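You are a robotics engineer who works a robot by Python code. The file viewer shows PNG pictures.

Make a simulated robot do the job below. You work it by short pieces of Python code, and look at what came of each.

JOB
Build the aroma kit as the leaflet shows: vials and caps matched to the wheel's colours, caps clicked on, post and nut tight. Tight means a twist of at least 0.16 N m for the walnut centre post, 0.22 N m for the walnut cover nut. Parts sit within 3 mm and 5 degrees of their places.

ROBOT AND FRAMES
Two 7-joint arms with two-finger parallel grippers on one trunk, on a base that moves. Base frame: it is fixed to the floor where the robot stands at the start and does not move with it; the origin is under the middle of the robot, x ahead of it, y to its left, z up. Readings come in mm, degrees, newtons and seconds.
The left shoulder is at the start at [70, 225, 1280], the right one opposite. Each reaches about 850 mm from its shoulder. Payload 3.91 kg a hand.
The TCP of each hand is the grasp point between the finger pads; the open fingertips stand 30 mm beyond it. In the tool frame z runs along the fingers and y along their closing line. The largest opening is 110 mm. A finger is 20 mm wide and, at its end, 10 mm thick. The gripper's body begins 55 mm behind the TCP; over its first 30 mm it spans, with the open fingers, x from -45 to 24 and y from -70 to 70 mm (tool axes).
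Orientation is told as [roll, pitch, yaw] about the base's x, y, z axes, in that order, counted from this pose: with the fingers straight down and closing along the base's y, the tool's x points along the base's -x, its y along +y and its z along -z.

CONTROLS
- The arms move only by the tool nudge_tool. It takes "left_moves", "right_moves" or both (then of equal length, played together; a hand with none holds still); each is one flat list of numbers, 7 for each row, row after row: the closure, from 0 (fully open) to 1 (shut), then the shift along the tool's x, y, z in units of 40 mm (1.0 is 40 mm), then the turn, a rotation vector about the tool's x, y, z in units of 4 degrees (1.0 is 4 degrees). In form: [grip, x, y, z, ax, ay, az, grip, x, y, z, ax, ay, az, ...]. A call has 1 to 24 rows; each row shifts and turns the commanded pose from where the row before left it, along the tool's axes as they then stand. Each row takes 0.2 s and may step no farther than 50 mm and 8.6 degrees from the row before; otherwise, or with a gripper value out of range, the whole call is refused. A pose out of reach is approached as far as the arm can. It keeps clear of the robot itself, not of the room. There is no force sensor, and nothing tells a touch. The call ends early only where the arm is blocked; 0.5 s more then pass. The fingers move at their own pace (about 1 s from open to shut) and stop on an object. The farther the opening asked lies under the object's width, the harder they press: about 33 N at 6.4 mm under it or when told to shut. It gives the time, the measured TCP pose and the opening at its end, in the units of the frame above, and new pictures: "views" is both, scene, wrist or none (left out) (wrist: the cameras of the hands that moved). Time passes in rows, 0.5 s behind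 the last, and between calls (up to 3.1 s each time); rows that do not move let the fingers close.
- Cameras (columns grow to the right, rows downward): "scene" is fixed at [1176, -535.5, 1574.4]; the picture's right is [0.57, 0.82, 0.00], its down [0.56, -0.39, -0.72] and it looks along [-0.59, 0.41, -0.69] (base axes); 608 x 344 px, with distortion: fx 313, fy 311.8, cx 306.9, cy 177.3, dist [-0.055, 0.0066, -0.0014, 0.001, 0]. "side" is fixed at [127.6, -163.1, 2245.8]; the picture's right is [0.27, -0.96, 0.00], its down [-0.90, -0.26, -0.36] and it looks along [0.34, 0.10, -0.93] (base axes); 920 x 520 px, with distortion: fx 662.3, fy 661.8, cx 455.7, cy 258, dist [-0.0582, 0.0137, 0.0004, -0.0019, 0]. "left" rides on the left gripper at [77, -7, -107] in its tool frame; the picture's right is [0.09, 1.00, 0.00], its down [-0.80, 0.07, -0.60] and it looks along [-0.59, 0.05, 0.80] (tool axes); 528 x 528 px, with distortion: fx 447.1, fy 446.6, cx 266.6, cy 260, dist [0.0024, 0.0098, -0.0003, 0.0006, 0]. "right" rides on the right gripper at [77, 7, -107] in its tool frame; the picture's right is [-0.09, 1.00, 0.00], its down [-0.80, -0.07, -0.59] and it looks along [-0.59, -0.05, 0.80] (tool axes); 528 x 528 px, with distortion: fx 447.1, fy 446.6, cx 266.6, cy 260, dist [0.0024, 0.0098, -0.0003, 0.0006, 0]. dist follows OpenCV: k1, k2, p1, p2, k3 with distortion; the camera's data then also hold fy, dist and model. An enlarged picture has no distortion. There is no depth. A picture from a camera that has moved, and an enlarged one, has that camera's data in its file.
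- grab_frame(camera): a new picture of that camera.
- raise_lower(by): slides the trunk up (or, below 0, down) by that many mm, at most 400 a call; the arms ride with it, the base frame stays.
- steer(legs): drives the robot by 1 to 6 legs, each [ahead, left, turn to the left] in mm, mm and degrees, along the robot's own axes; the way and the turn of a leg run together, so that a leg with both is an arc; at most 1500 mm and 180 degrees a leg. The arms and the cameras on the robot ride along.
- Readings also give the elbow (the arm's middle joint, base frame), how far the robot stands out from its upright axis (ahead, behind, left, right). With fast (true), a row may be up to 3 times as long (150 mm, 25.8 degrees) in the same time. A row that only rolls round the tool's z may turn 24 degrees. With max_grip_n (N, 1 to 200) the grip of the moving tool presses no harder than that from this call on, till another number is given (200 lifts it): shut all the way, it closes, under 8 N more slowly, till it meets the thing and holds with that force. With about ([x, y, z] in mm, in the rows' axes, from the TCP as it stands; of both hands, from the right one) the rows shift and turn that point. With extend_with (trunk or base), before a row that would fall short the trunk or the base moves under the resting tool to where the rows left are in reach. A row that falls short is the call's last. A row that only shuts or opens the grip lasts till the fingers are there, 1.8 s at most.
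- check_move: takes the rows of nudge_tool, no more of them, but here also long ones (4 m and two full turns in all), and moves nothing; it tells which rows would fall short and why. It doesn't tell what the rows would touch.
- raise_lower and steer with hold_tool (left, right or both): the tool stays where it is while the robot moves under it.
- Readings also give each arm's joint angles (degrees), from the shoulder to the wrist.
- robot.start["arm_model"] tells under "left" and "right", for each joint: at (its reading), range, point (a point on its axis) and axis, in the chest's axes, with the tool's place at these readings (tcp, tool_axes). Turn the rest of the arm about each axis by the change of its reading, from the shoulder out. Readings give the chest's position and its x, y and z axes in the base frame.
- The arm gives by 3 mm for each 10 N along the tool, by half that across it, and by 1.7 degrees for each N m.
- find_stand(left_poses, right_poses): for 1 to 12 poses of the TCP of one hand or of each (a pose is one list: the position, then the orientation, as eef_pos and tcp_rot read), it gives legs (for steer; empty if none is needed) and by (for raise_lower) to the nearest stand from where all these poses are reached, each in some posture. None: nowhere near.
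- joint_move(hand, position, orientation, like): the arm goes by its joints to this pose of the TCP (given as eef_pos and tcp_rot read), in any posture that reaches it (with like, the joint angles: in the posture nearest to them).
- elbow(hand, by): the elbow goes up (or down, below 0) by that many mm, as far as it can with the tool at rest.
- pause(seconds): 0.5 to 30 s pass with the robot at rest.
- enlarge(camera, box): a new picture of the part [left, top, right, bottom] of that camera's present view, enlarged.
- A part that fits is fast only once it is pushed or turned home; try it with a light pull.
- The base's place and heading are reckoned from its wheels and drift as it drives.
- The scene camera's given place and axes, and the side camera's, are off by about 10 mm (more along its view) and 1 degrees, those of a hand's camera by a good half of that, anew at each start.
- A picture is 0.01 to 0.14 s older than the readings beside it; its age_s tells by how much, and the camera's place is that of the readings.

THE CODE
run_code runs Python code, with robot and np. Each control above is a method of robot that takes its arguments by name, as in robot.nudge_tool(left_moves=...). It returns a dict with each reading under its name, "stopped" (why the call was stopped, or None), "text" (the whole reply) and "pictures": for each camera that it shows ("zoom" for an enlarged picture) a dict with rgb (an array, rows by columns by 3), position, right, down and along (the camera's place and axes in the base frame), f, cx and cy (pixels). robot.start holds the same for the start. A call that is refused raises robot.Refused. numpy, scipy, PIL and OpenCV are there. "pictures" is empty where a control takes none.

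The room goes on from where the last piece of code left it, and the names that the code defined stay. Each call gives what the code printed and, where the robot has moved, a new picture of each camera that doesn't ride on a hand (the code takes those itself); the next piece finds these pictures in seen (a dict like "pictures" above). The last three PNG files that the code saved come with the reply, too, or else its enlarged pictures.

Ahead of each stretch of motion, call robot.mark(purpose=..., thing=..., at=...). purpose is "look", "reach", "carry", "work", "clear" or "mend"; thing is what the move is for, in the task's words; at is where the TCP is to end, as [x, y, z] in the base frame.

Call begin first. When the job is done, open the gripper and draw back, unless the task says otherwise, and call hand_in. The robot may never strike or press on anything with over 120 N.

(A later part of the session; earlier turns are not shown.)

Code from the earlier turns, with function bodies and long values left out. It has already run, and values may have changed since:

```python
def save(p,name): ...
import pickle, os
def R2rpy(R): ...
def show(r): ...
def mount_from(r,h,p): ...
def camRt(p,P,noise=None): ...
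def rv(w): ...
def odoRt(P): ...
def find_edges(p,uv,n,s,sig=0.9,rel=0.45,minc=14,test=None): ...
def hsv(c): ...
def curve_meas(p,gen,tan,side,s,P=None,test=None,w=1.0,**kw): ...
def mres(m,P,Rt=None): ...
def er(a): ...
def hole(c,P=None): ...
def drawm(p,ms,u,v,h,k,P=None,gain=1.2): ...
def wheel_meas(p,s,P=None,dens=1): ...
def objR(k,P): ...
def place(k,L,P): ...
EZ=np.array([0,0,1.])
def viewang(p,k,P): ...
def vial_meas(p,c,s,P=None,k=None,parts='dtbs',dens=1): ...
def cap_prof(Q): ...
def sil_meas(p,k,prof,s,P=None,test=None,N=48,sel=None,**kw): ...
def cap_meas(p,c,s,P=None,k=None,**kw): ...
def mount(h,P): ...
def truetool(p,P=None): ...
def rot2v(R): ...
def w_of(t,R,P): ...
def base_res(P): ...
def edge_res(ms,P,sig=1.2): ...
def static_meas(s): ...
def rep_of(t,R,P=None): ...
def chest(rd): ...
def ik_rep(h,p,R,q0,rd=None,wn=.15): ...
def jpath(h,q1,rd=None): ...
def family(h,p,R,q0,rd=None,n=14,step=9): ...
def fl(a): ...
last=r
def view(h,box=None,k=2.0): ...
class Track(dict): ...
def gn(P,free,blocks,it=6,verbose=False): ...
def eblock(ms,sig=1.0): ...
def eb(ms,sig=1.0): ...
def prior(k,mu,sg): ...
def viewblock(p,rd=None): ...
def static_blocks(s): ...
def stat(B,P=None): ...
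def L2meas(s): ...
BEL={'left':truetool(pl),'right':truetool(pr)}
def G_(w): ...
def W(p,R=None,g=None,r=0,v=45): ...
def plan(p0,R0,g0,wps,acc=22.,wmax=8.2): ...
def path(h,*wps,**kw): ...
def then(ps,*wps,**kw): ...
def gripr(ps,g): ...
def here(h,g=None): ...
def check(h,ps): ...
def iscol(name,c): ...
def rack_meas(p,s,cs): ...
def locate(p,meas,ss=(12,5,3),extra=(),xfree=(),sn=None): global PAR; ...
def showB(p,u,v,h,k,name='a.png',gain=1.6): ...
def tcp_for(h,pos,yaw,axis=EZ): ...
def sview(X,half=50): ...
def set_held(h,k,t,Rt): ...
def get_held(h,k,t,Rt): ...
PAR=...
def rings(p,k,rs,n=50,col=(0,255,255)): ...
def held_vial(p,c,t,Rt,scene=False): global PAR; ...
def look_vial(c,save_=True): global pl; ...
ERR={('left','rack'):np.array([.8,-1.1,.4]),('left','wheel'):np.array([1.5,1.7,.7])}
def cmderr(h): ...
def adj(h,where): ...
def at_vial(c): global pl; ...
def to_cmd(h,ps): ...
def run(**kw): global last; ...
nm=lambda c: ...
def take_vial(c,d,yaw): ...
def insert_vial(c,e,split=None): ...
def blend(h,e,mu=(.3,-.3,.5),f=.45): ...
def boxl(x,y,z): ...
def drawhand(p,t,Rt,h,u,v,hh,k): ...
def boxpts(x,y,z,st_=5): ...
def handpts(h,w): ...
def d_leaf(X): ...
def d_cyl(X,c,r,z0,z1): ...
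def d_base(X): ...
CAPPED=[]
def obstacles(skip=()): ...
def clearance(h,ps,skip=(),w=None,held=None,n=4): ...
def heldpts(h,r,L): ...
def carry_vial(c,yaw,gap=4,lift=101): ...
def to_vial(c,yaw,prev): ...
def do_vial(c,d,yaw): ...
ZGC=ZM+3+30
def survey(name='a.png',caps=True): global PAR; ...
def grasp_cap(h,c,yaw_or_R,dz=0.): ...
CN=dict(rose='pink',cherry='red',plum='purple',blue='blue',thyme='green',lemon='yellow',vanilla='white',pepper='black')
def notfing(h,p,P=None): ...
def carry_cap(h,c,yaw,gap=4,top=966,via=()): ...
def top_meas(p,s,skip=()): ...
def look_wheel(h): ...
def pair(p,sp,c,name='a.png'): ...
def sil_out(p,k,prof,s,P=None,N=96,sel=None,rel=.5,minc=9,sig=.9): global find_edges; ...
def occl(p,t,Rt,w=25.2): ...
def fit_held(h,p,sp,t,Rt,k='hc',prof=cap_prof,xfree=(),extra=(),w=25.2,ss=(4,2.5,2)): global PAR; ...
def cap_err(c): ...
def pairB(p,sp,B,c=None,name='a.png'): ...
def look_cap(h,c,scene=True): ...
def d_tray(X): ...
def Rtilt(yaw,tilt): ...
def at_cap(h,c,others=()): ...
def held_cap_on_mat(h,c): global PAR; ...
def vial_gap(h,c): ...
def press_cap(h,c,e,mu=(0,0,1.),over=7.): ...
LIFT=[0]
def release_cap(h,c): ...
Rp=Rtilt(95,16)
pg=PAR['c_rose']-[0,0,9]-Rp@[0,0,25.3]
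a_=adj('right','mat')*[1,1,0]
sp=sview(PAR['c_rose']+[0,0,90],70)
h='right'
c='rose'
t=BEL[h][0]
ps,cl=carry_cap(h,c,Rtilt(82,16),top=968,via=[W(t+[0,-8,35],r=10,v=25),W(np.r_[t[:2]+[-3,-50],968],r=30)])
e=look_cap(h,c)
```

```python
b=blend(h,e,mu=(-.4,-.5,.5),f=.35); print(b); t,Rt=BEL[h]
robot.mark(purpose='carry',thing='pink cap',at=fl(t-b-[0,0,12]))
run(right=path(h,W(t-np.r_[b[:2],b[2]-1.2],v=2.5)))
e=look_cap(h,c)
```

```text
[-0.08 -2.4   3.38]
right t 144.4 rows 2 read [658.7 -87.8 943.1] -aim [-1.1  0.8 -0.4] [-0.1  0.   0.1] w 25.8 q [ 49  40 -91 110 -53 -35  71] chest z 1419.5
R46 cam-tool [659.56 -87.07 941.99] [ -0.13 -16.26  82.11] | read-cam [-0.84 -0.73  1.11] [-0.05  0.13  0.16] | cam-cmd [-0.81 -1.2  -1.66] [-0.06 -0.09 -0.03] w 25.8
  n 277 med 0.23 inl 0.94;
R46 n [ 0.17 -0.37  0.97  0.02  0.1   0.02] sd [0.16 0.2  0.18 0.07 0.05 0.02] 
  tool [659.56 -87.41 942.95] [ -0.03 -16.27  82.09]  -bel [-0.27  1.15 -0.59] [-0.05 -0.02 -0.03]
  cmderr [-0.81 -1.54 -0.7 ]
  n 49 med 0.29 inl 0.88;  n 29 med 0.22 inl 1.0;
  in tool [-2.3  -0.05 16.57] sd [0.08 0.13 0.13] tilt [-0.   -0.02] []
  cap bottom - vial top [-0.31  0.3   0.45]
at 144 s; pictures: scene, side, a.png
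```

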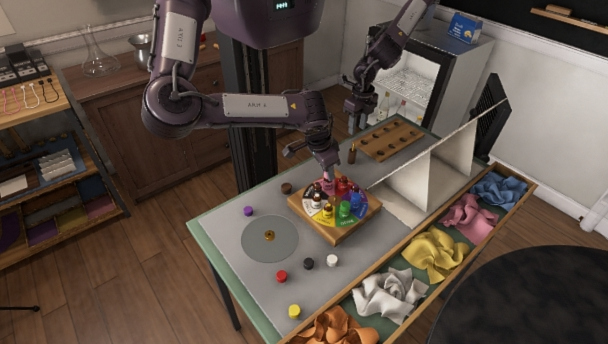

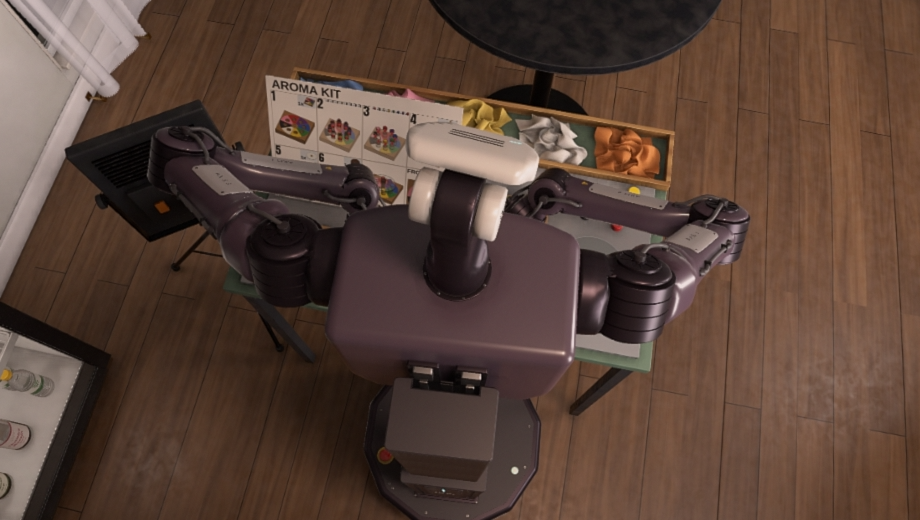

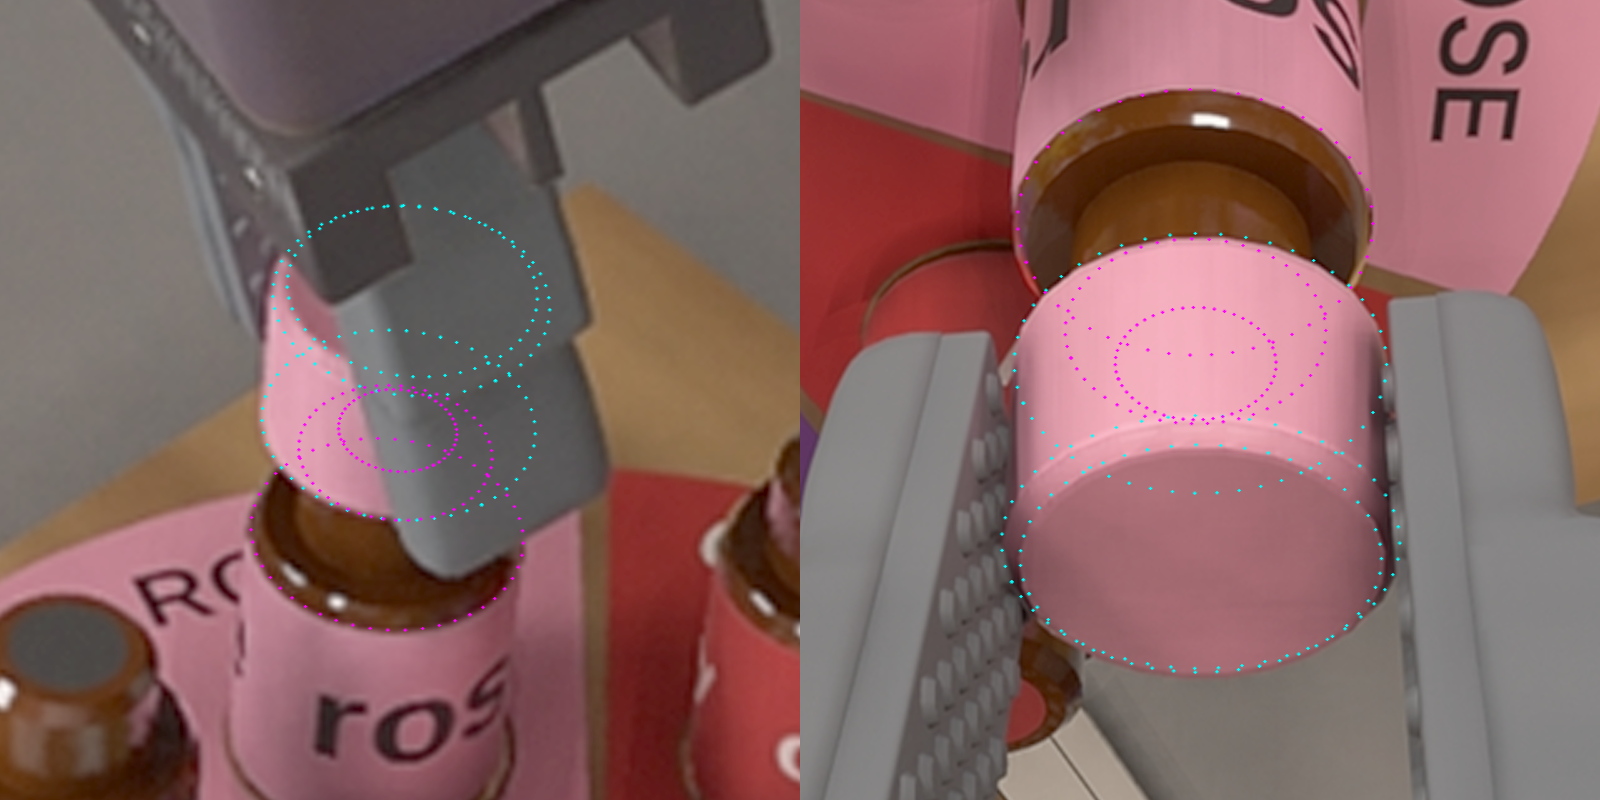

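```python
def press_cap(h,c,e,mu=(-.5,-.5,.3),over=7.,f=.45):
    b=blend(h,e,mu=mu,f=f); free_err=cmderr(h)[2]-(e[2]-b[2])
    t,Rt=BEL[h]; p1=t-np.r_[b[:2],max(b[2]-1.0,min(b[2]+1,1.5))]; home=np.r_[p1[:2],t[2]-b[2]-12]
    lean=np.r_[Rt[:2,2]*.5,0]; p2=home+over*(lean-EZ)
    robot.mark(purpose='work',thing=CN[c]+' cap',at=fl(home))
    run(**{h:path(h,W(p1,v=3),W(home,v=4.5),W(p2,v=4.5))})
    e=look_cap(h,c); os.replace('a.png','b.png'); ov_=cmderr(h)[2]-free_err; print('overtravel',ov_)
    if e[2]>-11.6: print('NOT HOME'); return False
    t,Rt=BEL[h]; run(**{h:path(h,W(t-ov_*(lean-EZ)+[0,0,4],v=6))})
    e=look_cap(h,c); print('neck in cap',vial_gap(h,c)); LIFT[0]=e[2]+12.1; return True
press_cap(h,c,e,f=.25)
```

```text
right t 145.8 rows 5 read [661.  -85.5 930.7] -aim [1.1 1.5 7.4] [ 0.3 -0.2  0.1] w 25.8 q [ 48  39 -92 108 -50 -34  68] chest z 1420.4
R47 cam-tool [660.8  -84.78 931.05] [ -0.23 -16.67  82.23] | read-cam [ 0.22 -0.73 -0.35] [-0.07  0.04  0.  ] | cam-cmd [0.07 0.67 7.1 ] [ 0.34 -0.24  0.06] w 25.8
  n 271 med 0.24 inl 0.91;
R47 n [-0.51 -0.72 -0.33 -0.03  0.07  0.03] sd [0.14 0.17 0.16 0.07 0.05 0.02] 
  tool [660.14 -85.54 930.62] [ -0.16 -16.63  82.24]  -bel [0.21 1.46 7.37] [ 0.34 -0.18  0.11]
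  cmderr [-0.6  -0.08  6.67]
  n 48 med 0.39 inl 0.73;  n 27 med 0.27 inl 0.93;
  in tool [-2.42 -0.06 16.7 ] sd [0.08 0.15 0.14] tilt [ 0.2  -0.19] []
  cap bottom - vial top [  0.38   2.47 -11.93]
overtravel 7.11873077702096
right t 146.9 rows 3 read [659.8 -85.8 935.6] -aim [-0.2  0.7 -6.1] [-0.2  0.3 -0. ] w 25.8 q [ 48  40 -91 109 -51 -35  69] chest z 1419.8
R48 cam-tool [659.93 -86.44 935.51] [ -0.07 -16.55  82.15] | read-cam [-0.11  0.63  0.09] [-0.13  0.19  0.03] | cam-cmd [-0.66  0.01  0.43] [ 0.23 -0.07  0.02] w 25.8
  n 278 med 0.25 inl 0.91;
R48 n [ 0.    0.07 -0.4   0.02  0.06 -0.01] sd [0.14 0.19 0.17 0.07 0.05 0.02] 
  tool [659.88 -86.34 935.12] [ -0.01 -16.56  82.12]  -bel [-0.11  0.18 -6.62] [-0.05  0.15 -0.08]
  cmderr [-0.71  0.1   0.04]
  n 48 med 0.31 inl 0.77;  n 27 med 0.24 inl 0.93;
  in tool [-2.48 -0.06 16.72] sd [0.09 0.15 0.14] tilt [ 0.02 -0.03] []
  cap bottom - vial top [ 0.07  1.66 -7.44]
  n 34 med 0.23 inl 0.91;
neck in cap [np.float64(12.012667219662148)]
at 147 s; pictures: scene, side, b.png, a.png
```

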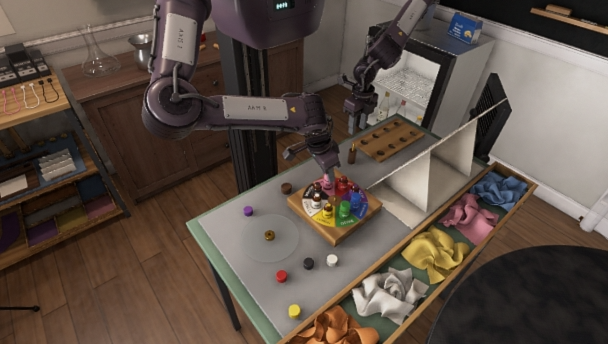

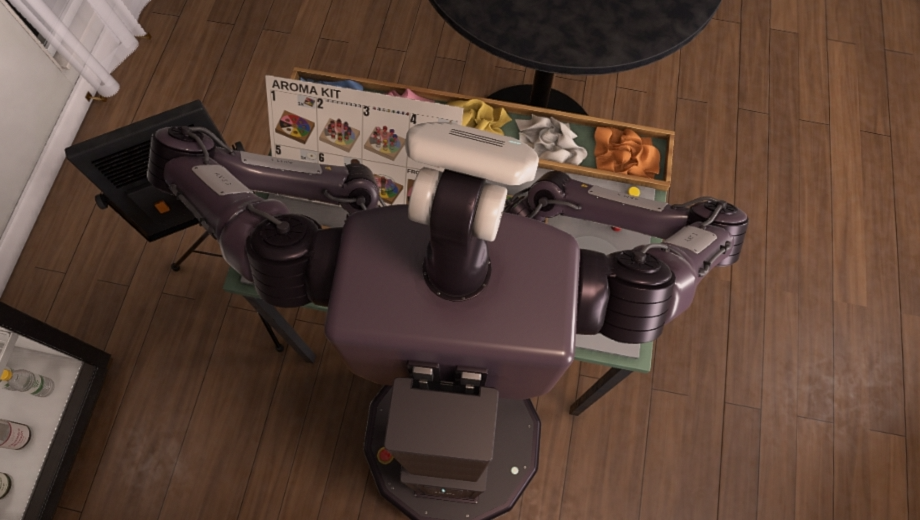

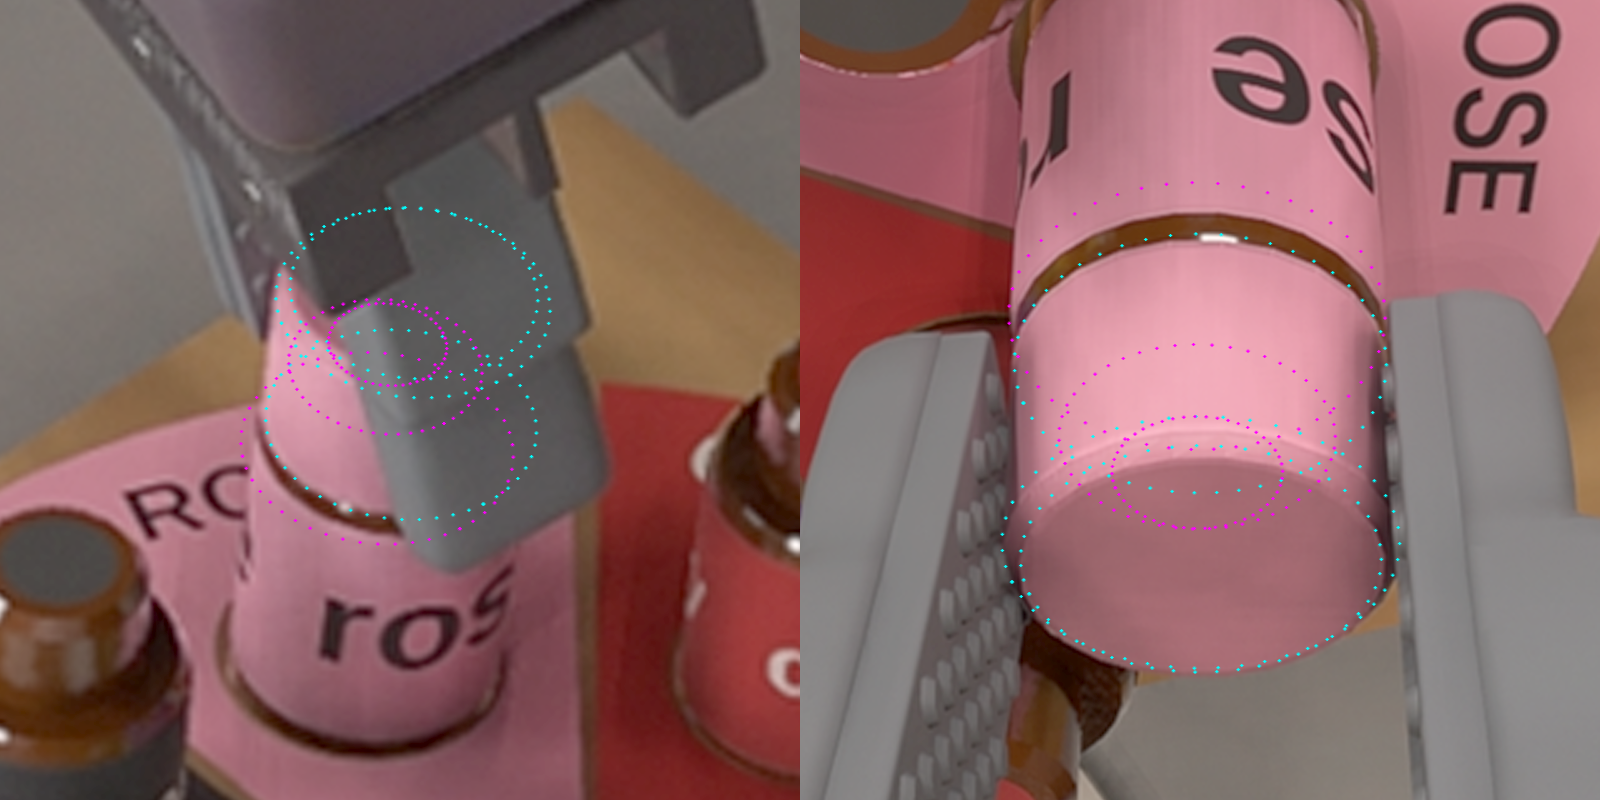

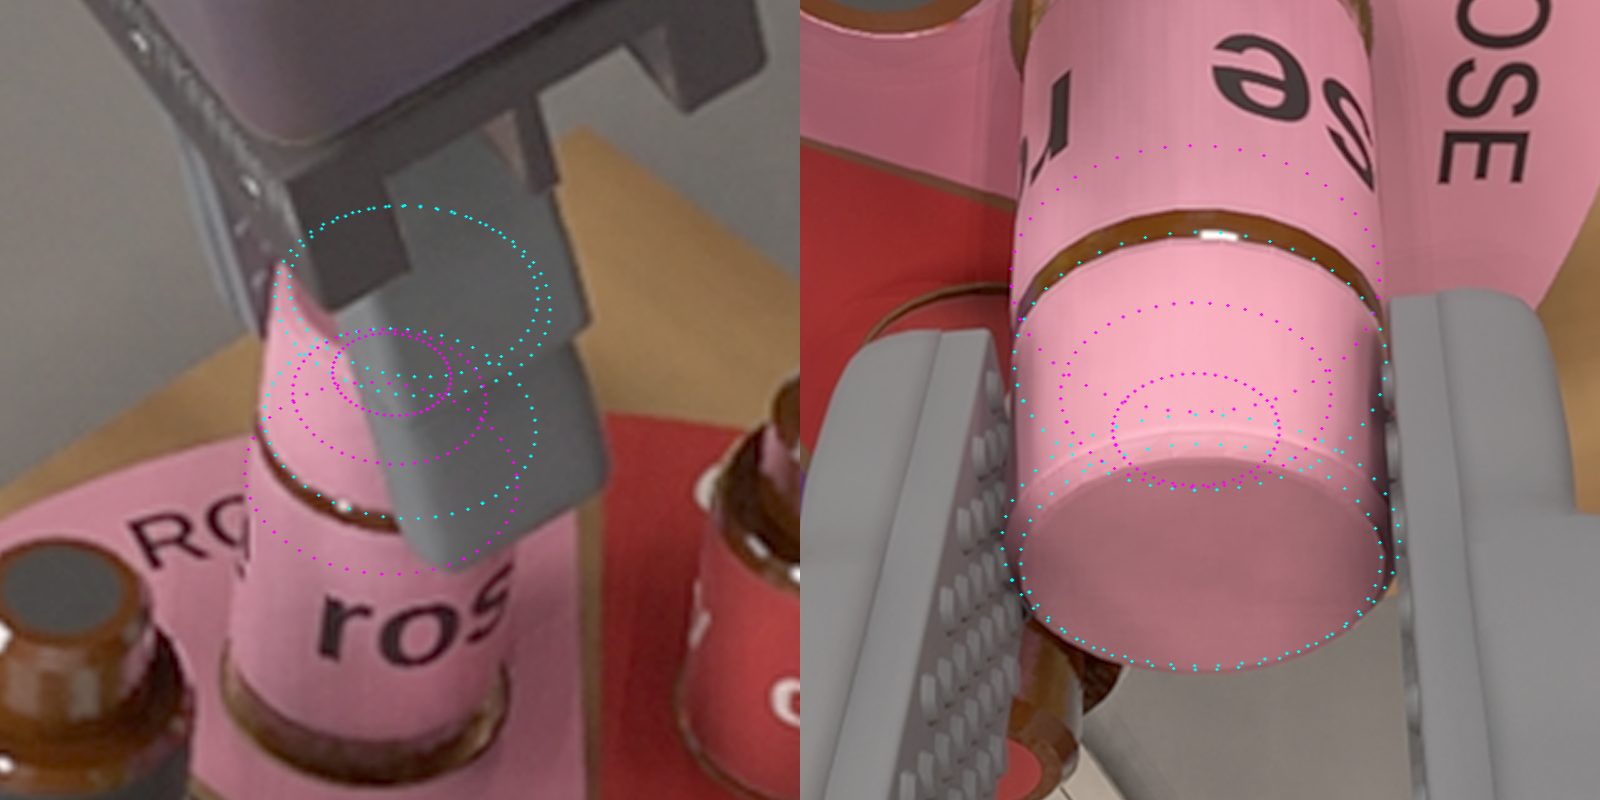

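```python
def release_cap(h,c,e=None):
    t,Rt=BEL[h]; lat=np.zeros(3) if e is None else np.r_[e[:2],0]; robot.mark(purpose='clear',thing=CN[c]+' cap',at=fl(t-[0,0,LIFT[0]]))
    run(**{h:gripr(path(h,W(t-lat-[0,0,LIFT[0]+1.2],v=4)),G_(42))}); CAPPED.append(c)
def to_cap(h,c,yaw,prev):
    t=BEL[h][0]; v=np.r_[PAR['c_'+c][:2],ZGC+12]+adj(h,'mat')
    ps=path(h,W(t+[0,0,14],v=20),W(np.r_[t[:2],972],r=18,v=30),W(np.r_[v[:2],955],yaw,r=45),W(v+[0,0,15],v=28),W(v,v=14))
    assert clearance(h,ps,skip=('mat','c_'+c,'pv_'+prev),n=4)>6; check(h,ps)
    robot.mark(purpose='reach',thing=CN[c]+' cap',at=fl(v-[0,0,12])); run(**{h:ps})
    p,d=at_cap(h,c); BEL[h]=(BEL[h][0]-[0,0,.4],BEL[h][1]); return d
def bring_cap(h,c,gyaw,yaw):
    grasp_cap(h,c,gyaw); assert 24<last[h+'_width']<27
    ps,cl=carry_cap(h,c,yaw,top=970); assert cl>6
    robot.mark(purpose='carry',thing=CN[c]+' cap',at=fl(ps[-1][0]-[0,0,16])); run(**{h:ps})
    return look_cap(h,c)
release_cap(h,'rose',np.array([0,1.3,0]))
ERR['right','mat']=np.array([-.5,0,.7]); ERR['right','wheel']=np.array([-.5,-.3,.3])
d=to_cap(h,'cherry',35,'rose'); os.replace('a.png','c.png'); assert np.abs(d[:2]).max()<5
e=bring_cap(h,'cherry',35,35)
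```

```text
right t 147.7 rows 3 read [661.4 -88.  929.3] -aim [ 1.5 -0.4  0. ] [-0.3  0.3 -0. ] w 42.0 q [ 48  39 -91 108 -51 -34  68] chest z 1419.8
  clear: [(('fing', 'pv_cherry'), (19.7, [660.0, -88.0, 940.0])), (('fing', 'cover'), (19.7, [830.0, -346.0, 876.0])), (('fing', 'pv_pepper'), (25.0, [660.0, -88.0, 940.0])), (('fing', 'pv_vanilla'), (27.6, [727.0, -190.0, 965.0]))]
right t 151.3 rows 13 read [ 830.5 -344.4  876.7] -aim [0.6 2.1 1. ] [-0.1 -0.1 -0.1] w 42.0 q [ 50  50 -84  74 -58 -16  82] chest z 1419.5
R49 cam-tool [ 831.37 -345.13  877.04] [ 0.04  0.03 34.93] | read-cam [-0.88  0.71 -0.34] [-0.09 -0.11 -0.01] | cam-cmd [0.79 1.46 1.39] [ 0.27  0.03 -0.06] w 42.0
  n 96 med 0.22 inl 0.97;
R49 n [-1.17 -0.33  0.04 -0.01  0.01  0.  ] sd [0.23 0.23 0.21 0.08 0.08 0.08] 
  tool [ 830.18 -345.48  877.05] [ 0.04  0.05 34.93]  -bel [0.32 1.   1.36] [ 0.    0.06 -0.07]
cap in tool [ 0.7  -0.87 27.72] cmderr [-0.39  1.11  1.4 ]
right t 153.1 rows 4 read [ 831.6 -348.   862.9] -aim [ 1.5 -1.4 -1.4] [-0.2 -0.1  0. ] w 25.5 q [ 49  49 -84  72 -57 -16  81] chest z 1419.5
R50 cam-tool [ 829.97 -347.86  863.32] [-0.18 -0.01 35.06] | read-cam [ 1.61 -0.17 -0.42] [-0.02 -0.   -0.04] | cam-cmd [-0.5  -0.17 -0.02] [ 0.11 -0.06  0.01] w 25.5
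  n 52 med 0.36 inl 0.85;
cap in tool [-1.57 -0.25 14.69] [0.1  0.05 0.15] z -0.7183840795821652 axis [-0. -0. -1.]
  clear: [(('fing', 'pv_rose'), (19.3, [688.0, -44.0, 947.0])), (('held', 'pv_rose'), (19.8, [688.0, -44.0, 947.0])), (('held', 'pv_plum'), (22.5, [688.0, -44.0, 947.0])), (('fing', 'pv_plum'), (22.6, [688.0, -44.0, 947.0])), (('fing', 'cover'), (24.3, [830.0, -347.0, 875.0]))]
right t 156.8 rows 13 read [688.2 -44.8 944.5] -aim [ 0.  -1.2 -2.1] [-0. -0.  0.] w 25.5 q [  66   15 -103   91  -72  -24  140] chest z 1421.8
R51 cam-tool [688.95 -45.92 945.42] [-0.24 -0.08 34.97] | read-cam [-0.73  1.08 -0.92] [-0.01  0.09  0.06] | cam-cmd [ 0.37 -1.21 -0.19] [ 0.25 -0.05 -0.09] w 25.5
  n 307 med 0.2 inl 0.92;
R51 n [-1.51  0.53 -0.24  0.07  0.08  0.11] sd [0.18 0.23 0.15 0.06 0.06 0.02] 
  tool [687.21 -45.11 945.12] [-0.14 -0.05 35.08]  -bel [-0.97 -1.51 -1.5 ] [ 0.06 -0.01  0.08]
  cmderr [-1.36 -0.4  -0.5 ]
  n 51 med 0.15 inl 0.92;  n 29 med 0.67 inl 0.55;
  in tool [-0.6  -0.02 13.1 ] sd [0.1  0.08 0.15] tilt [0.02 0.02] []
  cap bottom - vial top [-1.79 -0.44  4.8 ]
at 157 s; pictures: scene, side, c.png, b.png, a.png
```

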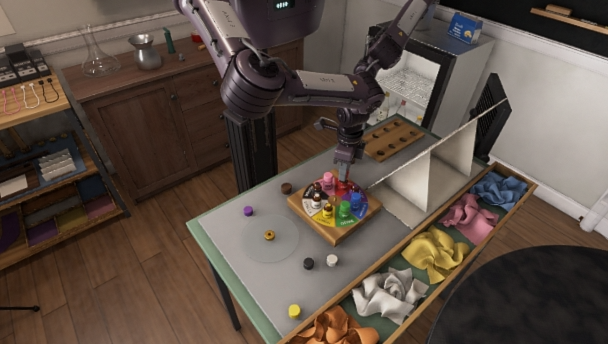

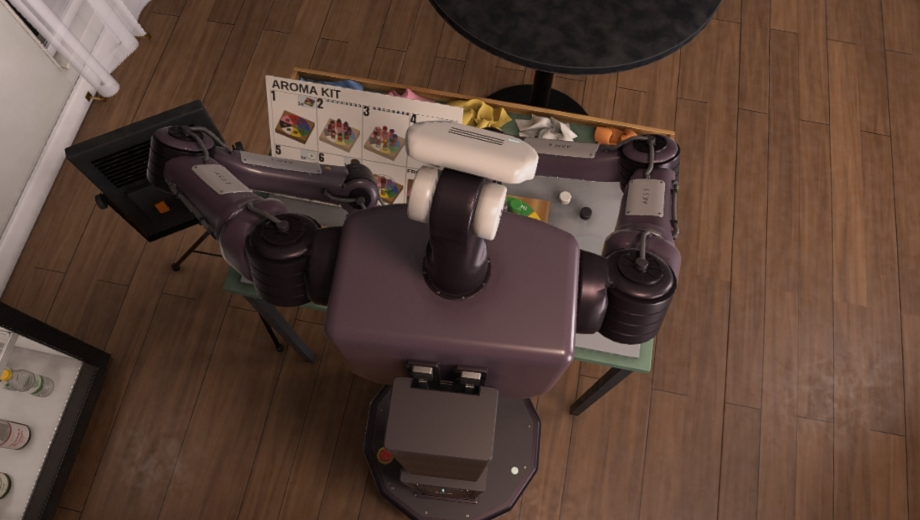

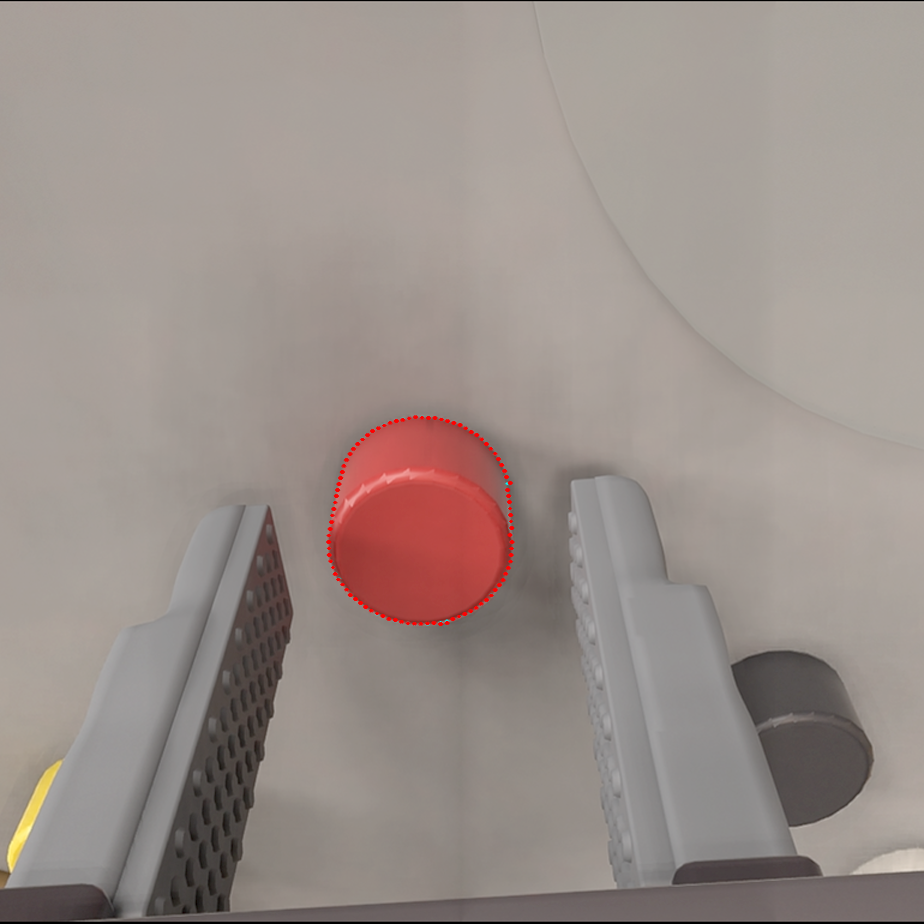

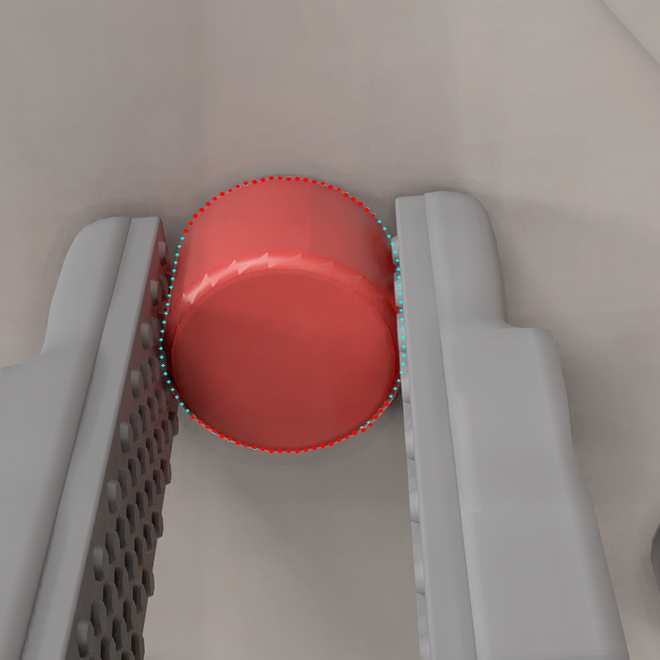

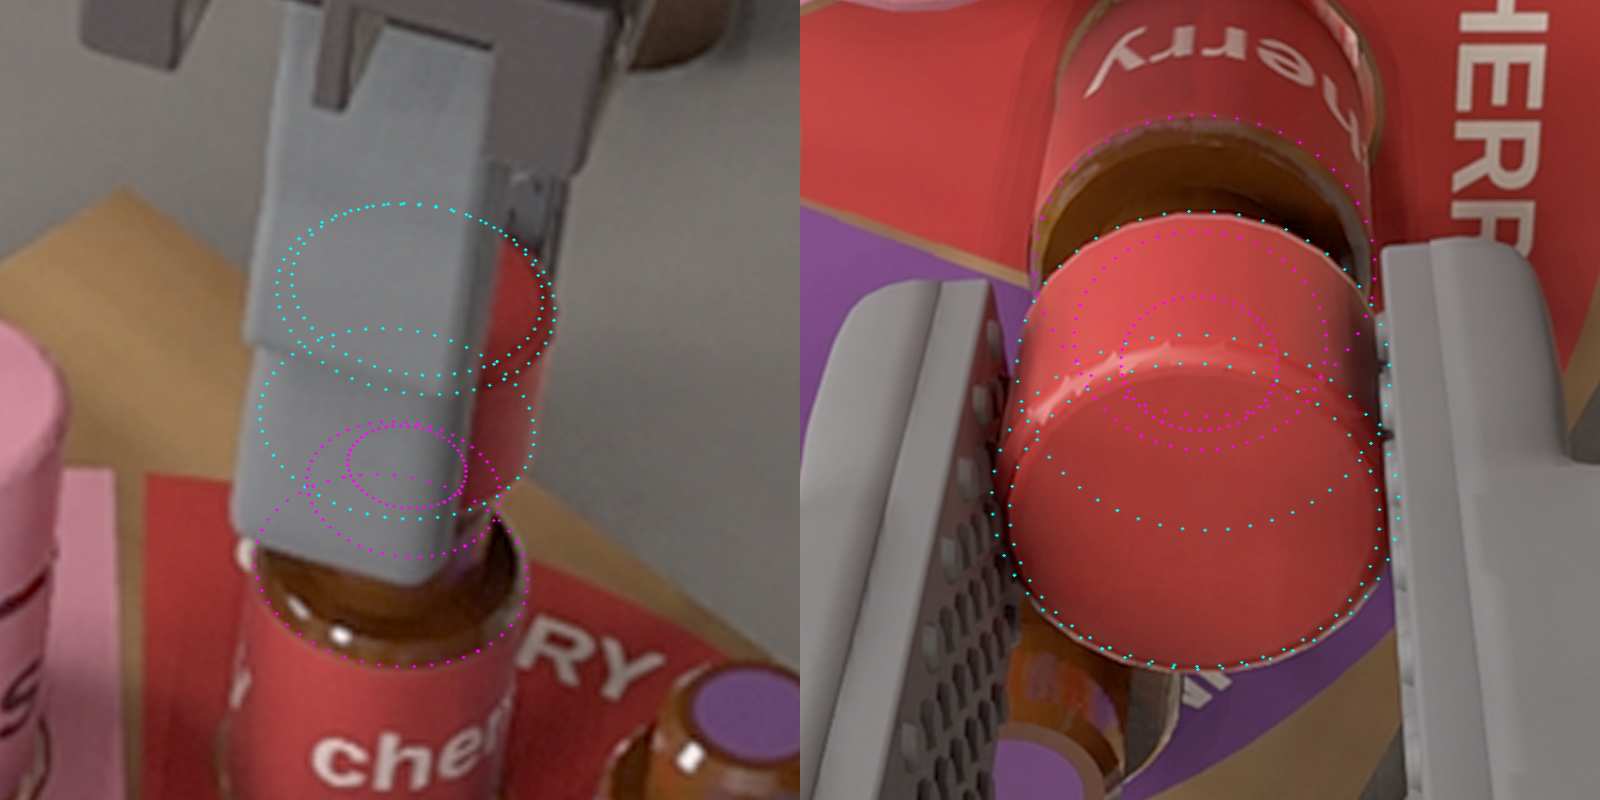

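```python
press_cap(h,'cherry',e+[.41,.29,-.6])
```

```text
right t 158.2 rows 6 read [690.1 -45.3 928.8] -aim [ 1.9 -0.4  7.2] [ 0.1 -0.1  0. ] w 25.5 q [  64   14 -104   89  -69  -25  137] chest z 1419.8
R52 cam-tool [688.75 -45.04 928.65] [-0.18 -0.25 34.97] | read-cam [ 1.37 -0.31  0.15] [0.04 0.09 0.16] | cam-cmd [-0.83 -0.52  6.59] [ 0.39 -0.16 -0.09] w 25.5
  n 273 med 0.22 inl 0.91;
R52 n [ 0.19 -0.25  0.2   0.14  0.09  0.1 ] sd [0.15 0.22 0.14 0.07 0.06 0.02] 
  tool [688.72 -44.9  928.83] [-0.02 -0.26 35.07]  -bel [0.51 0.02 7.27] [ 0.22 -0.11 -0.01]
  cmderr [-0.86 -0.38  6.77]
  n 51 med 0.2 inl 0.9;  n 29 med 1.04 inl 0.48;
  in tool [-0.6  -0.01 13.1 ] sd [0.11 0.08 0.17] tilt [ 0.22 -0.1 ] []
  cap bottom - vial top [ -0.23  -0.11 -11.49]
overtravel 6.905995062454095
NOT HOME
at 158 s; pictures: scene, side, b.png
```

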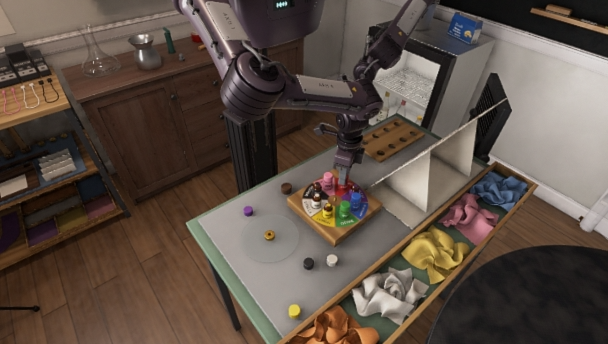

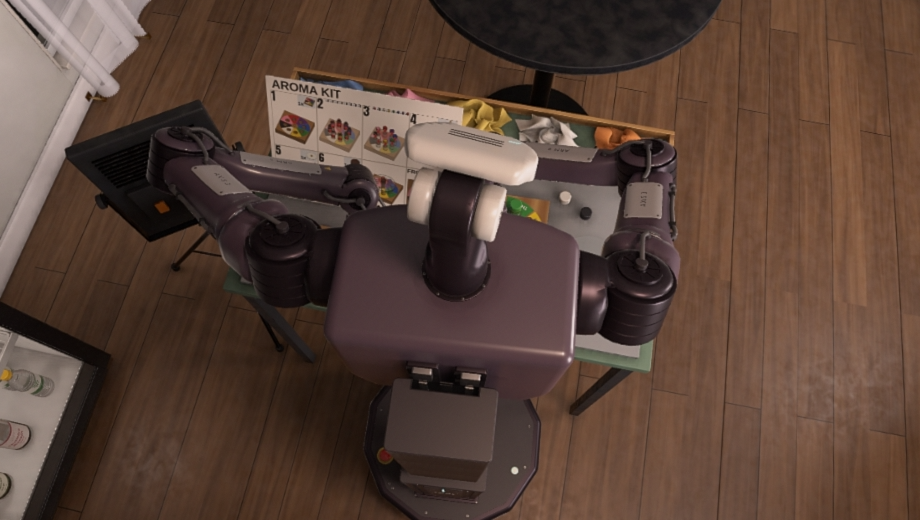

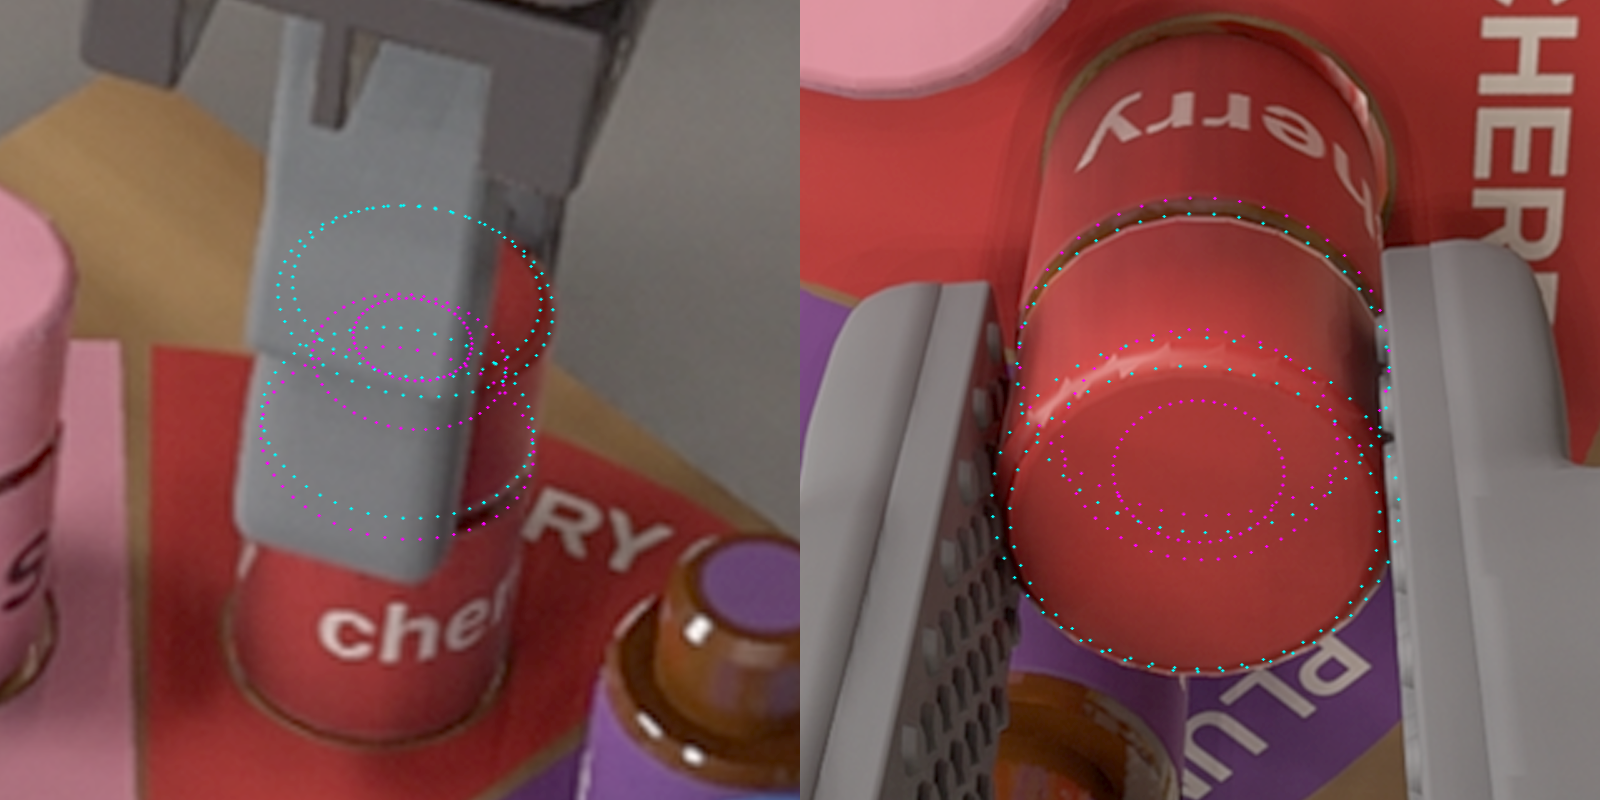

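```python
t,Rt=BEL[h]; robot.mark(purpose='work',thing='red cap',at=fl(t+[0,0,4]))
run(right=path(h,W(t+[0,0,6.9+4],v=6)))
e=look_cap(h,'cherry'); print('neck in cap',vial_gap(h,'cherry')); LIFT[0]=e[2]+11.4; print(LIFT)
```

```text
right t 159.3 rows 3 read [690.7 -44.4 931.7] -aim [ 2.   0.5 -8. ] [-0.1  0.2 -0. ] w 25.5 q [  65   15 -103   89  -70  -24  138] chest z 1420.9
R53 cam-tool [688.29 -44.81 931.35] [-0.06  0.04 35.1 ] | read-cam [2.43 0.45 0.35] [ 0.07  0.01 -0.08] | cam-cmd [-1.29 -0.29 -1.61] [0.33 0.15 0.05] w 25.5
  n 284 med 0.2 inl 0.92;
R53 n [ 0.3  -0.18  0.4   0.1  -0.07 -0.02] sd [0.16 0.22 0.14 0.07 0.05 0.02] 
  tool [688.74 -44.82 931.91] [-0.02 -0.08 35.08]  -bel [ 0.02  0.08 -7.82] [-0.1   0.15  0.01]
  cmderr [-0.84 -0.3  -1.05]
  n 51 med 0.21 inl 0.84;  n 29 med 0.96 inl 0.59;
  in tool [-0.53  0.   13.  ] sd [0.11 0.08 0.17] tilt [0.08 0.05] []
  cap bottom - vial top [-0.35 -0.13 -8.32]
  n 62 med 0.33 inl 0.94;
neck in cap [np.float64(11.970982477620964)]
[np.float64(3.0842362797618765)]
at 159 s; pictures: scene, side, a.png
```

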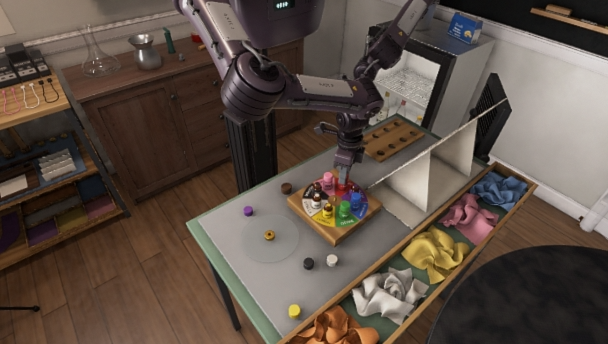

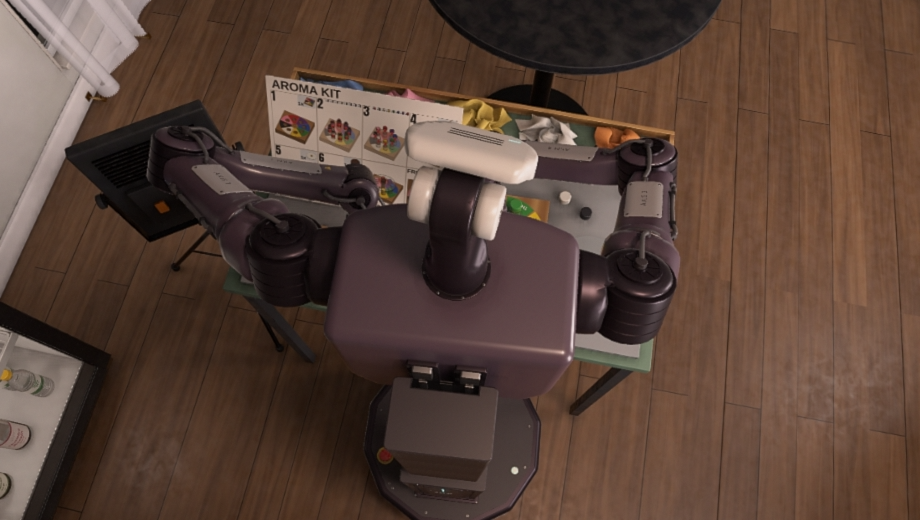

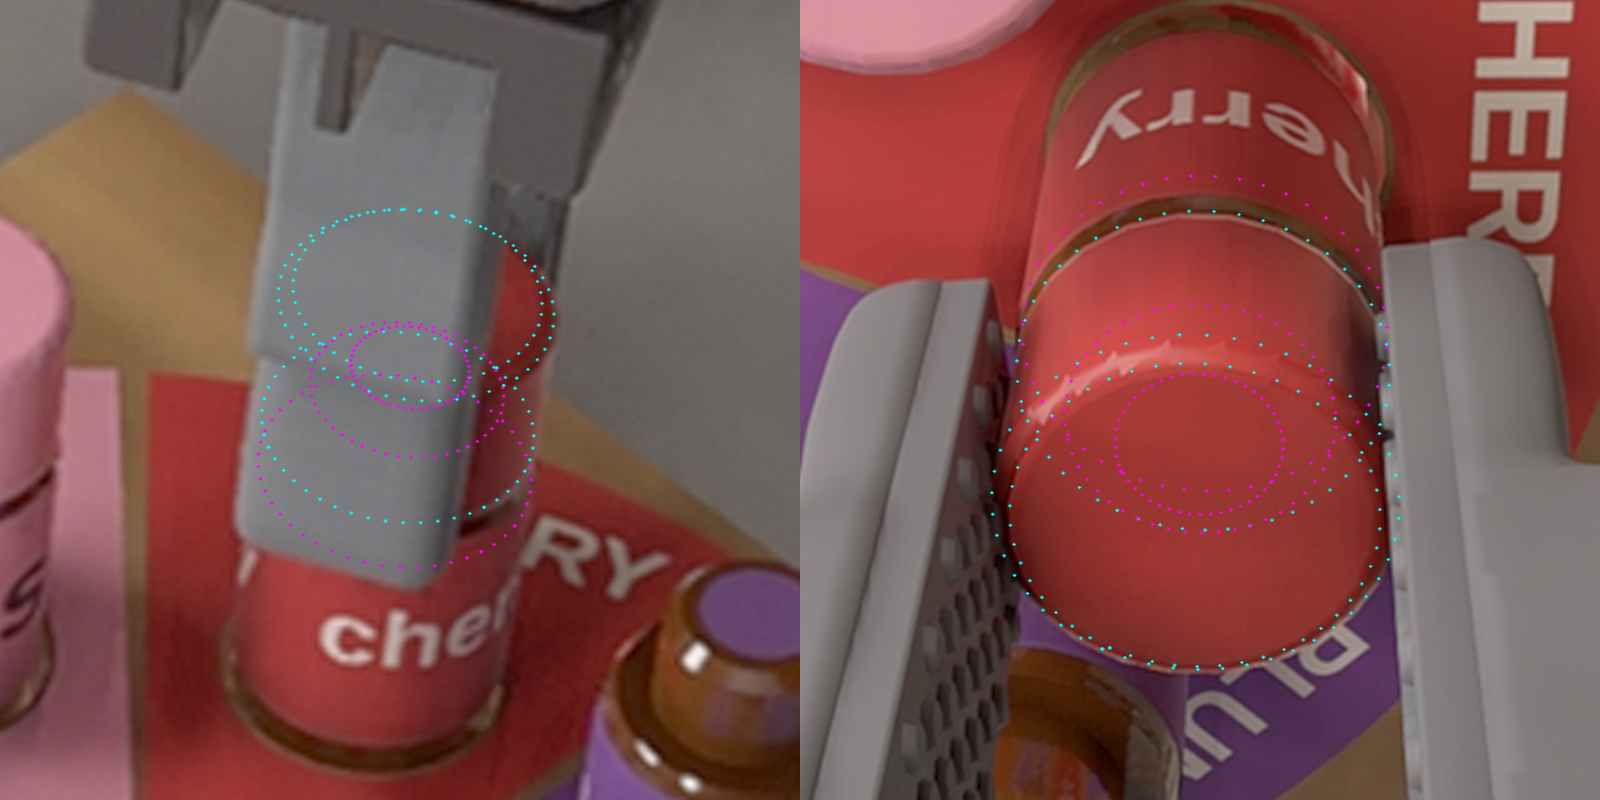

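```python
def press_cap(h,c,e,mu=(-.6,-.3,.0),over=7.,f=.45):
    b=blend(h,e,mu=mu,f=f); free_err=cmderr(h)[2]-(e[2]-b[2])
    t,Rt=BEL[h]; p1=t-np.r_[b[:2],max(b[2]-1.0,min(b[2]+1,1.5))]; home=np.r_[p1[:2],t[2]-b[2]-12]; p2=home-over*EZ
    robot.mark(purpose='work',thing=CN[c]+' cap',at=fl(home))
    run(**{h:path(h,W(p1,v=3),W(p2,v=4.5))})
    e=look_cap(h,c); os.replace('a.png','b.png'); ov_=cmderr(h)[2]-free_err; print('overtravel',ov_)
    if e[2]>-10.9: print('NOT HOME'); return False
    t,Rt=BEL[h]; run(**{h:path(h,W(t+[0,0,ov_+4.3],v=6))})
    e=look_cap(h,c); print('neck in cap',vial_gap(h,c)); LIFT[0]=BEL[h][0][2]-t[2]; print('lift',LIFT); return True
release_cap(h,'cherry')
d=to_cap(h,'lemon',20,'cherry'); os.replace('a.png','c.png'); assert np.abs(d[:2]).max()<5
e=bring_cap(h,'lemon',20,32)
```

```text
right t 160.3 rows 3 read [689.6 -45.3 928.3] -aim [ 0.9 -0.5  0.7] [-0.4 -0.4 -0.1] w 41.1 q [  64   14 -103   89  -70  -25  138] chest z 1420.9
  clear: [(('fing', 'tray'), (17.4, [921.0, -368.0, 875.0])), (('fing', 'pv_rose'), (19.9, [689.0, -45.0, 938.0])), (('fing', 'pv_plum'), (20.0, [689.0, -45.0, 938.0])), (('fing', 'pv_thyme'), (21.2, [760.0, -143.0, 967.0]))]
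right t 164.4 rows 15 read [ 921.4 -368.8  874.7] -aim [ 0.7 -0.9  0.1] [-0.5 -0.1 -0.3] w 41.1 q [  64   36 -105   45  -54    4   94] chest z 1419.5
R54 cam-tool [ 921.49 -370.41  874.13] [-0.55  0.1  19.75] | read-cam [-0.11  1.65  0.57] [ 0.05  0.02 -0.03] | cam-cmd [-0.07 -2.84 -1.52] [-0.12 -0.02 -0.22] w 41.1
  n 95 med 0.27 inl 0.95;
R54 n [-1.63  0.64  0.28  0.02  0.02  0.01] sd [0.23 0.22 0.22 0.08 0.08 0.08] 
  tool [ 919.83 -369.71  874.38] [-0.52  0.11 19.76]  -bel [-0.89 -1.84 -0.21] [-0.53 -0.08 -0.24]
cap in tool [-1.92  1.83 25.02] cmderr [-1.72 -2.14 -1.26]
right t 166.1 rows 3 read [ 922.8 -365.8  865.2] -aim [1.7 1.8 0.9] [0.2 0.3 0.3] w 25.7 q [  63   33 -105   40  -54    7   92] chest z 1419.5
R55 cam-tool [ 922.44 -367.71  863.83] [ 0.36  0.09 20.3 ] | read-cam [0.35 1.95 1.37] [-0.09  0.09  0.03] | cam-cmd [-0.34 -2.29 -2.18] [0.2  0.2  0.08] w 25.7
  n 51 med 0.4 inl 0.88;
cap in tool [ 1.07  0.07 14.81] [0.1  0.04 0.15] z -0.32551253333292607 axis [ 0.    0.01 -1.  ]
  clear: [(('fing', 'tray'), (18.9, [921.0, -368.0, 874.0])), (('fing', 'pv_thyme'), (19.6, [750.0, -150.0, 944.0])), (('held', 'pv_thyme'), (20.7, [750.0, -150.0, 944.0])), (('fing', 'pv_vanilla'), (21.8, [750.0, -150.0, 944.0])), (('held', 'pv_vanilla'), (21.9, [750.0, -150.0, 944.0]))]
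right t 168.8 rows 12 read [ 750.6 -148.3  945.9] -aim [0.9 1.2 1.8] [-0.1 -0.   0.1] w 25.7 q [  68   33 -102   95  -67  -20  128] chest z 1421.4
R56 cam-tool [ 750.66 -148.57  945.27] [ 0.25  0.29 32.05] | read-cam [-0.04  0.23  0.63] [ 0.14 -0.14  0.08] | cam-cmd [-0.75 -1.13 -0.47] [-0.29  0.12 -0.16] w 25.7
  n 373 med 0.22 inl 0.93;
R56 n [-0.29  0.85  0.41  0.1  -0.03  0.01] sd [0.21 0.19 0.13 0.06 0.06 0.02] 
  tool [ 750.43 -147.52  945.78] [ 0.33  0.21 32.06]  -bel [0.74 2.07 1.71] [-0.09  0.09  0.06]
  cmderr [-0.99 -0.08  0.05]
  n 51 med 0.15 inl 0.94;  n 24 med 0.23 inl 0.79;
  in tool [ 1.26  0.13 14.61] sd [0.1  0.08 0.15] tilt [-0.13  0.09] []
  cap bottom - vial top [-0.73  0.1   3.96]
at 169 s; pictures: scene, side, c.png, b.png, a.png
```

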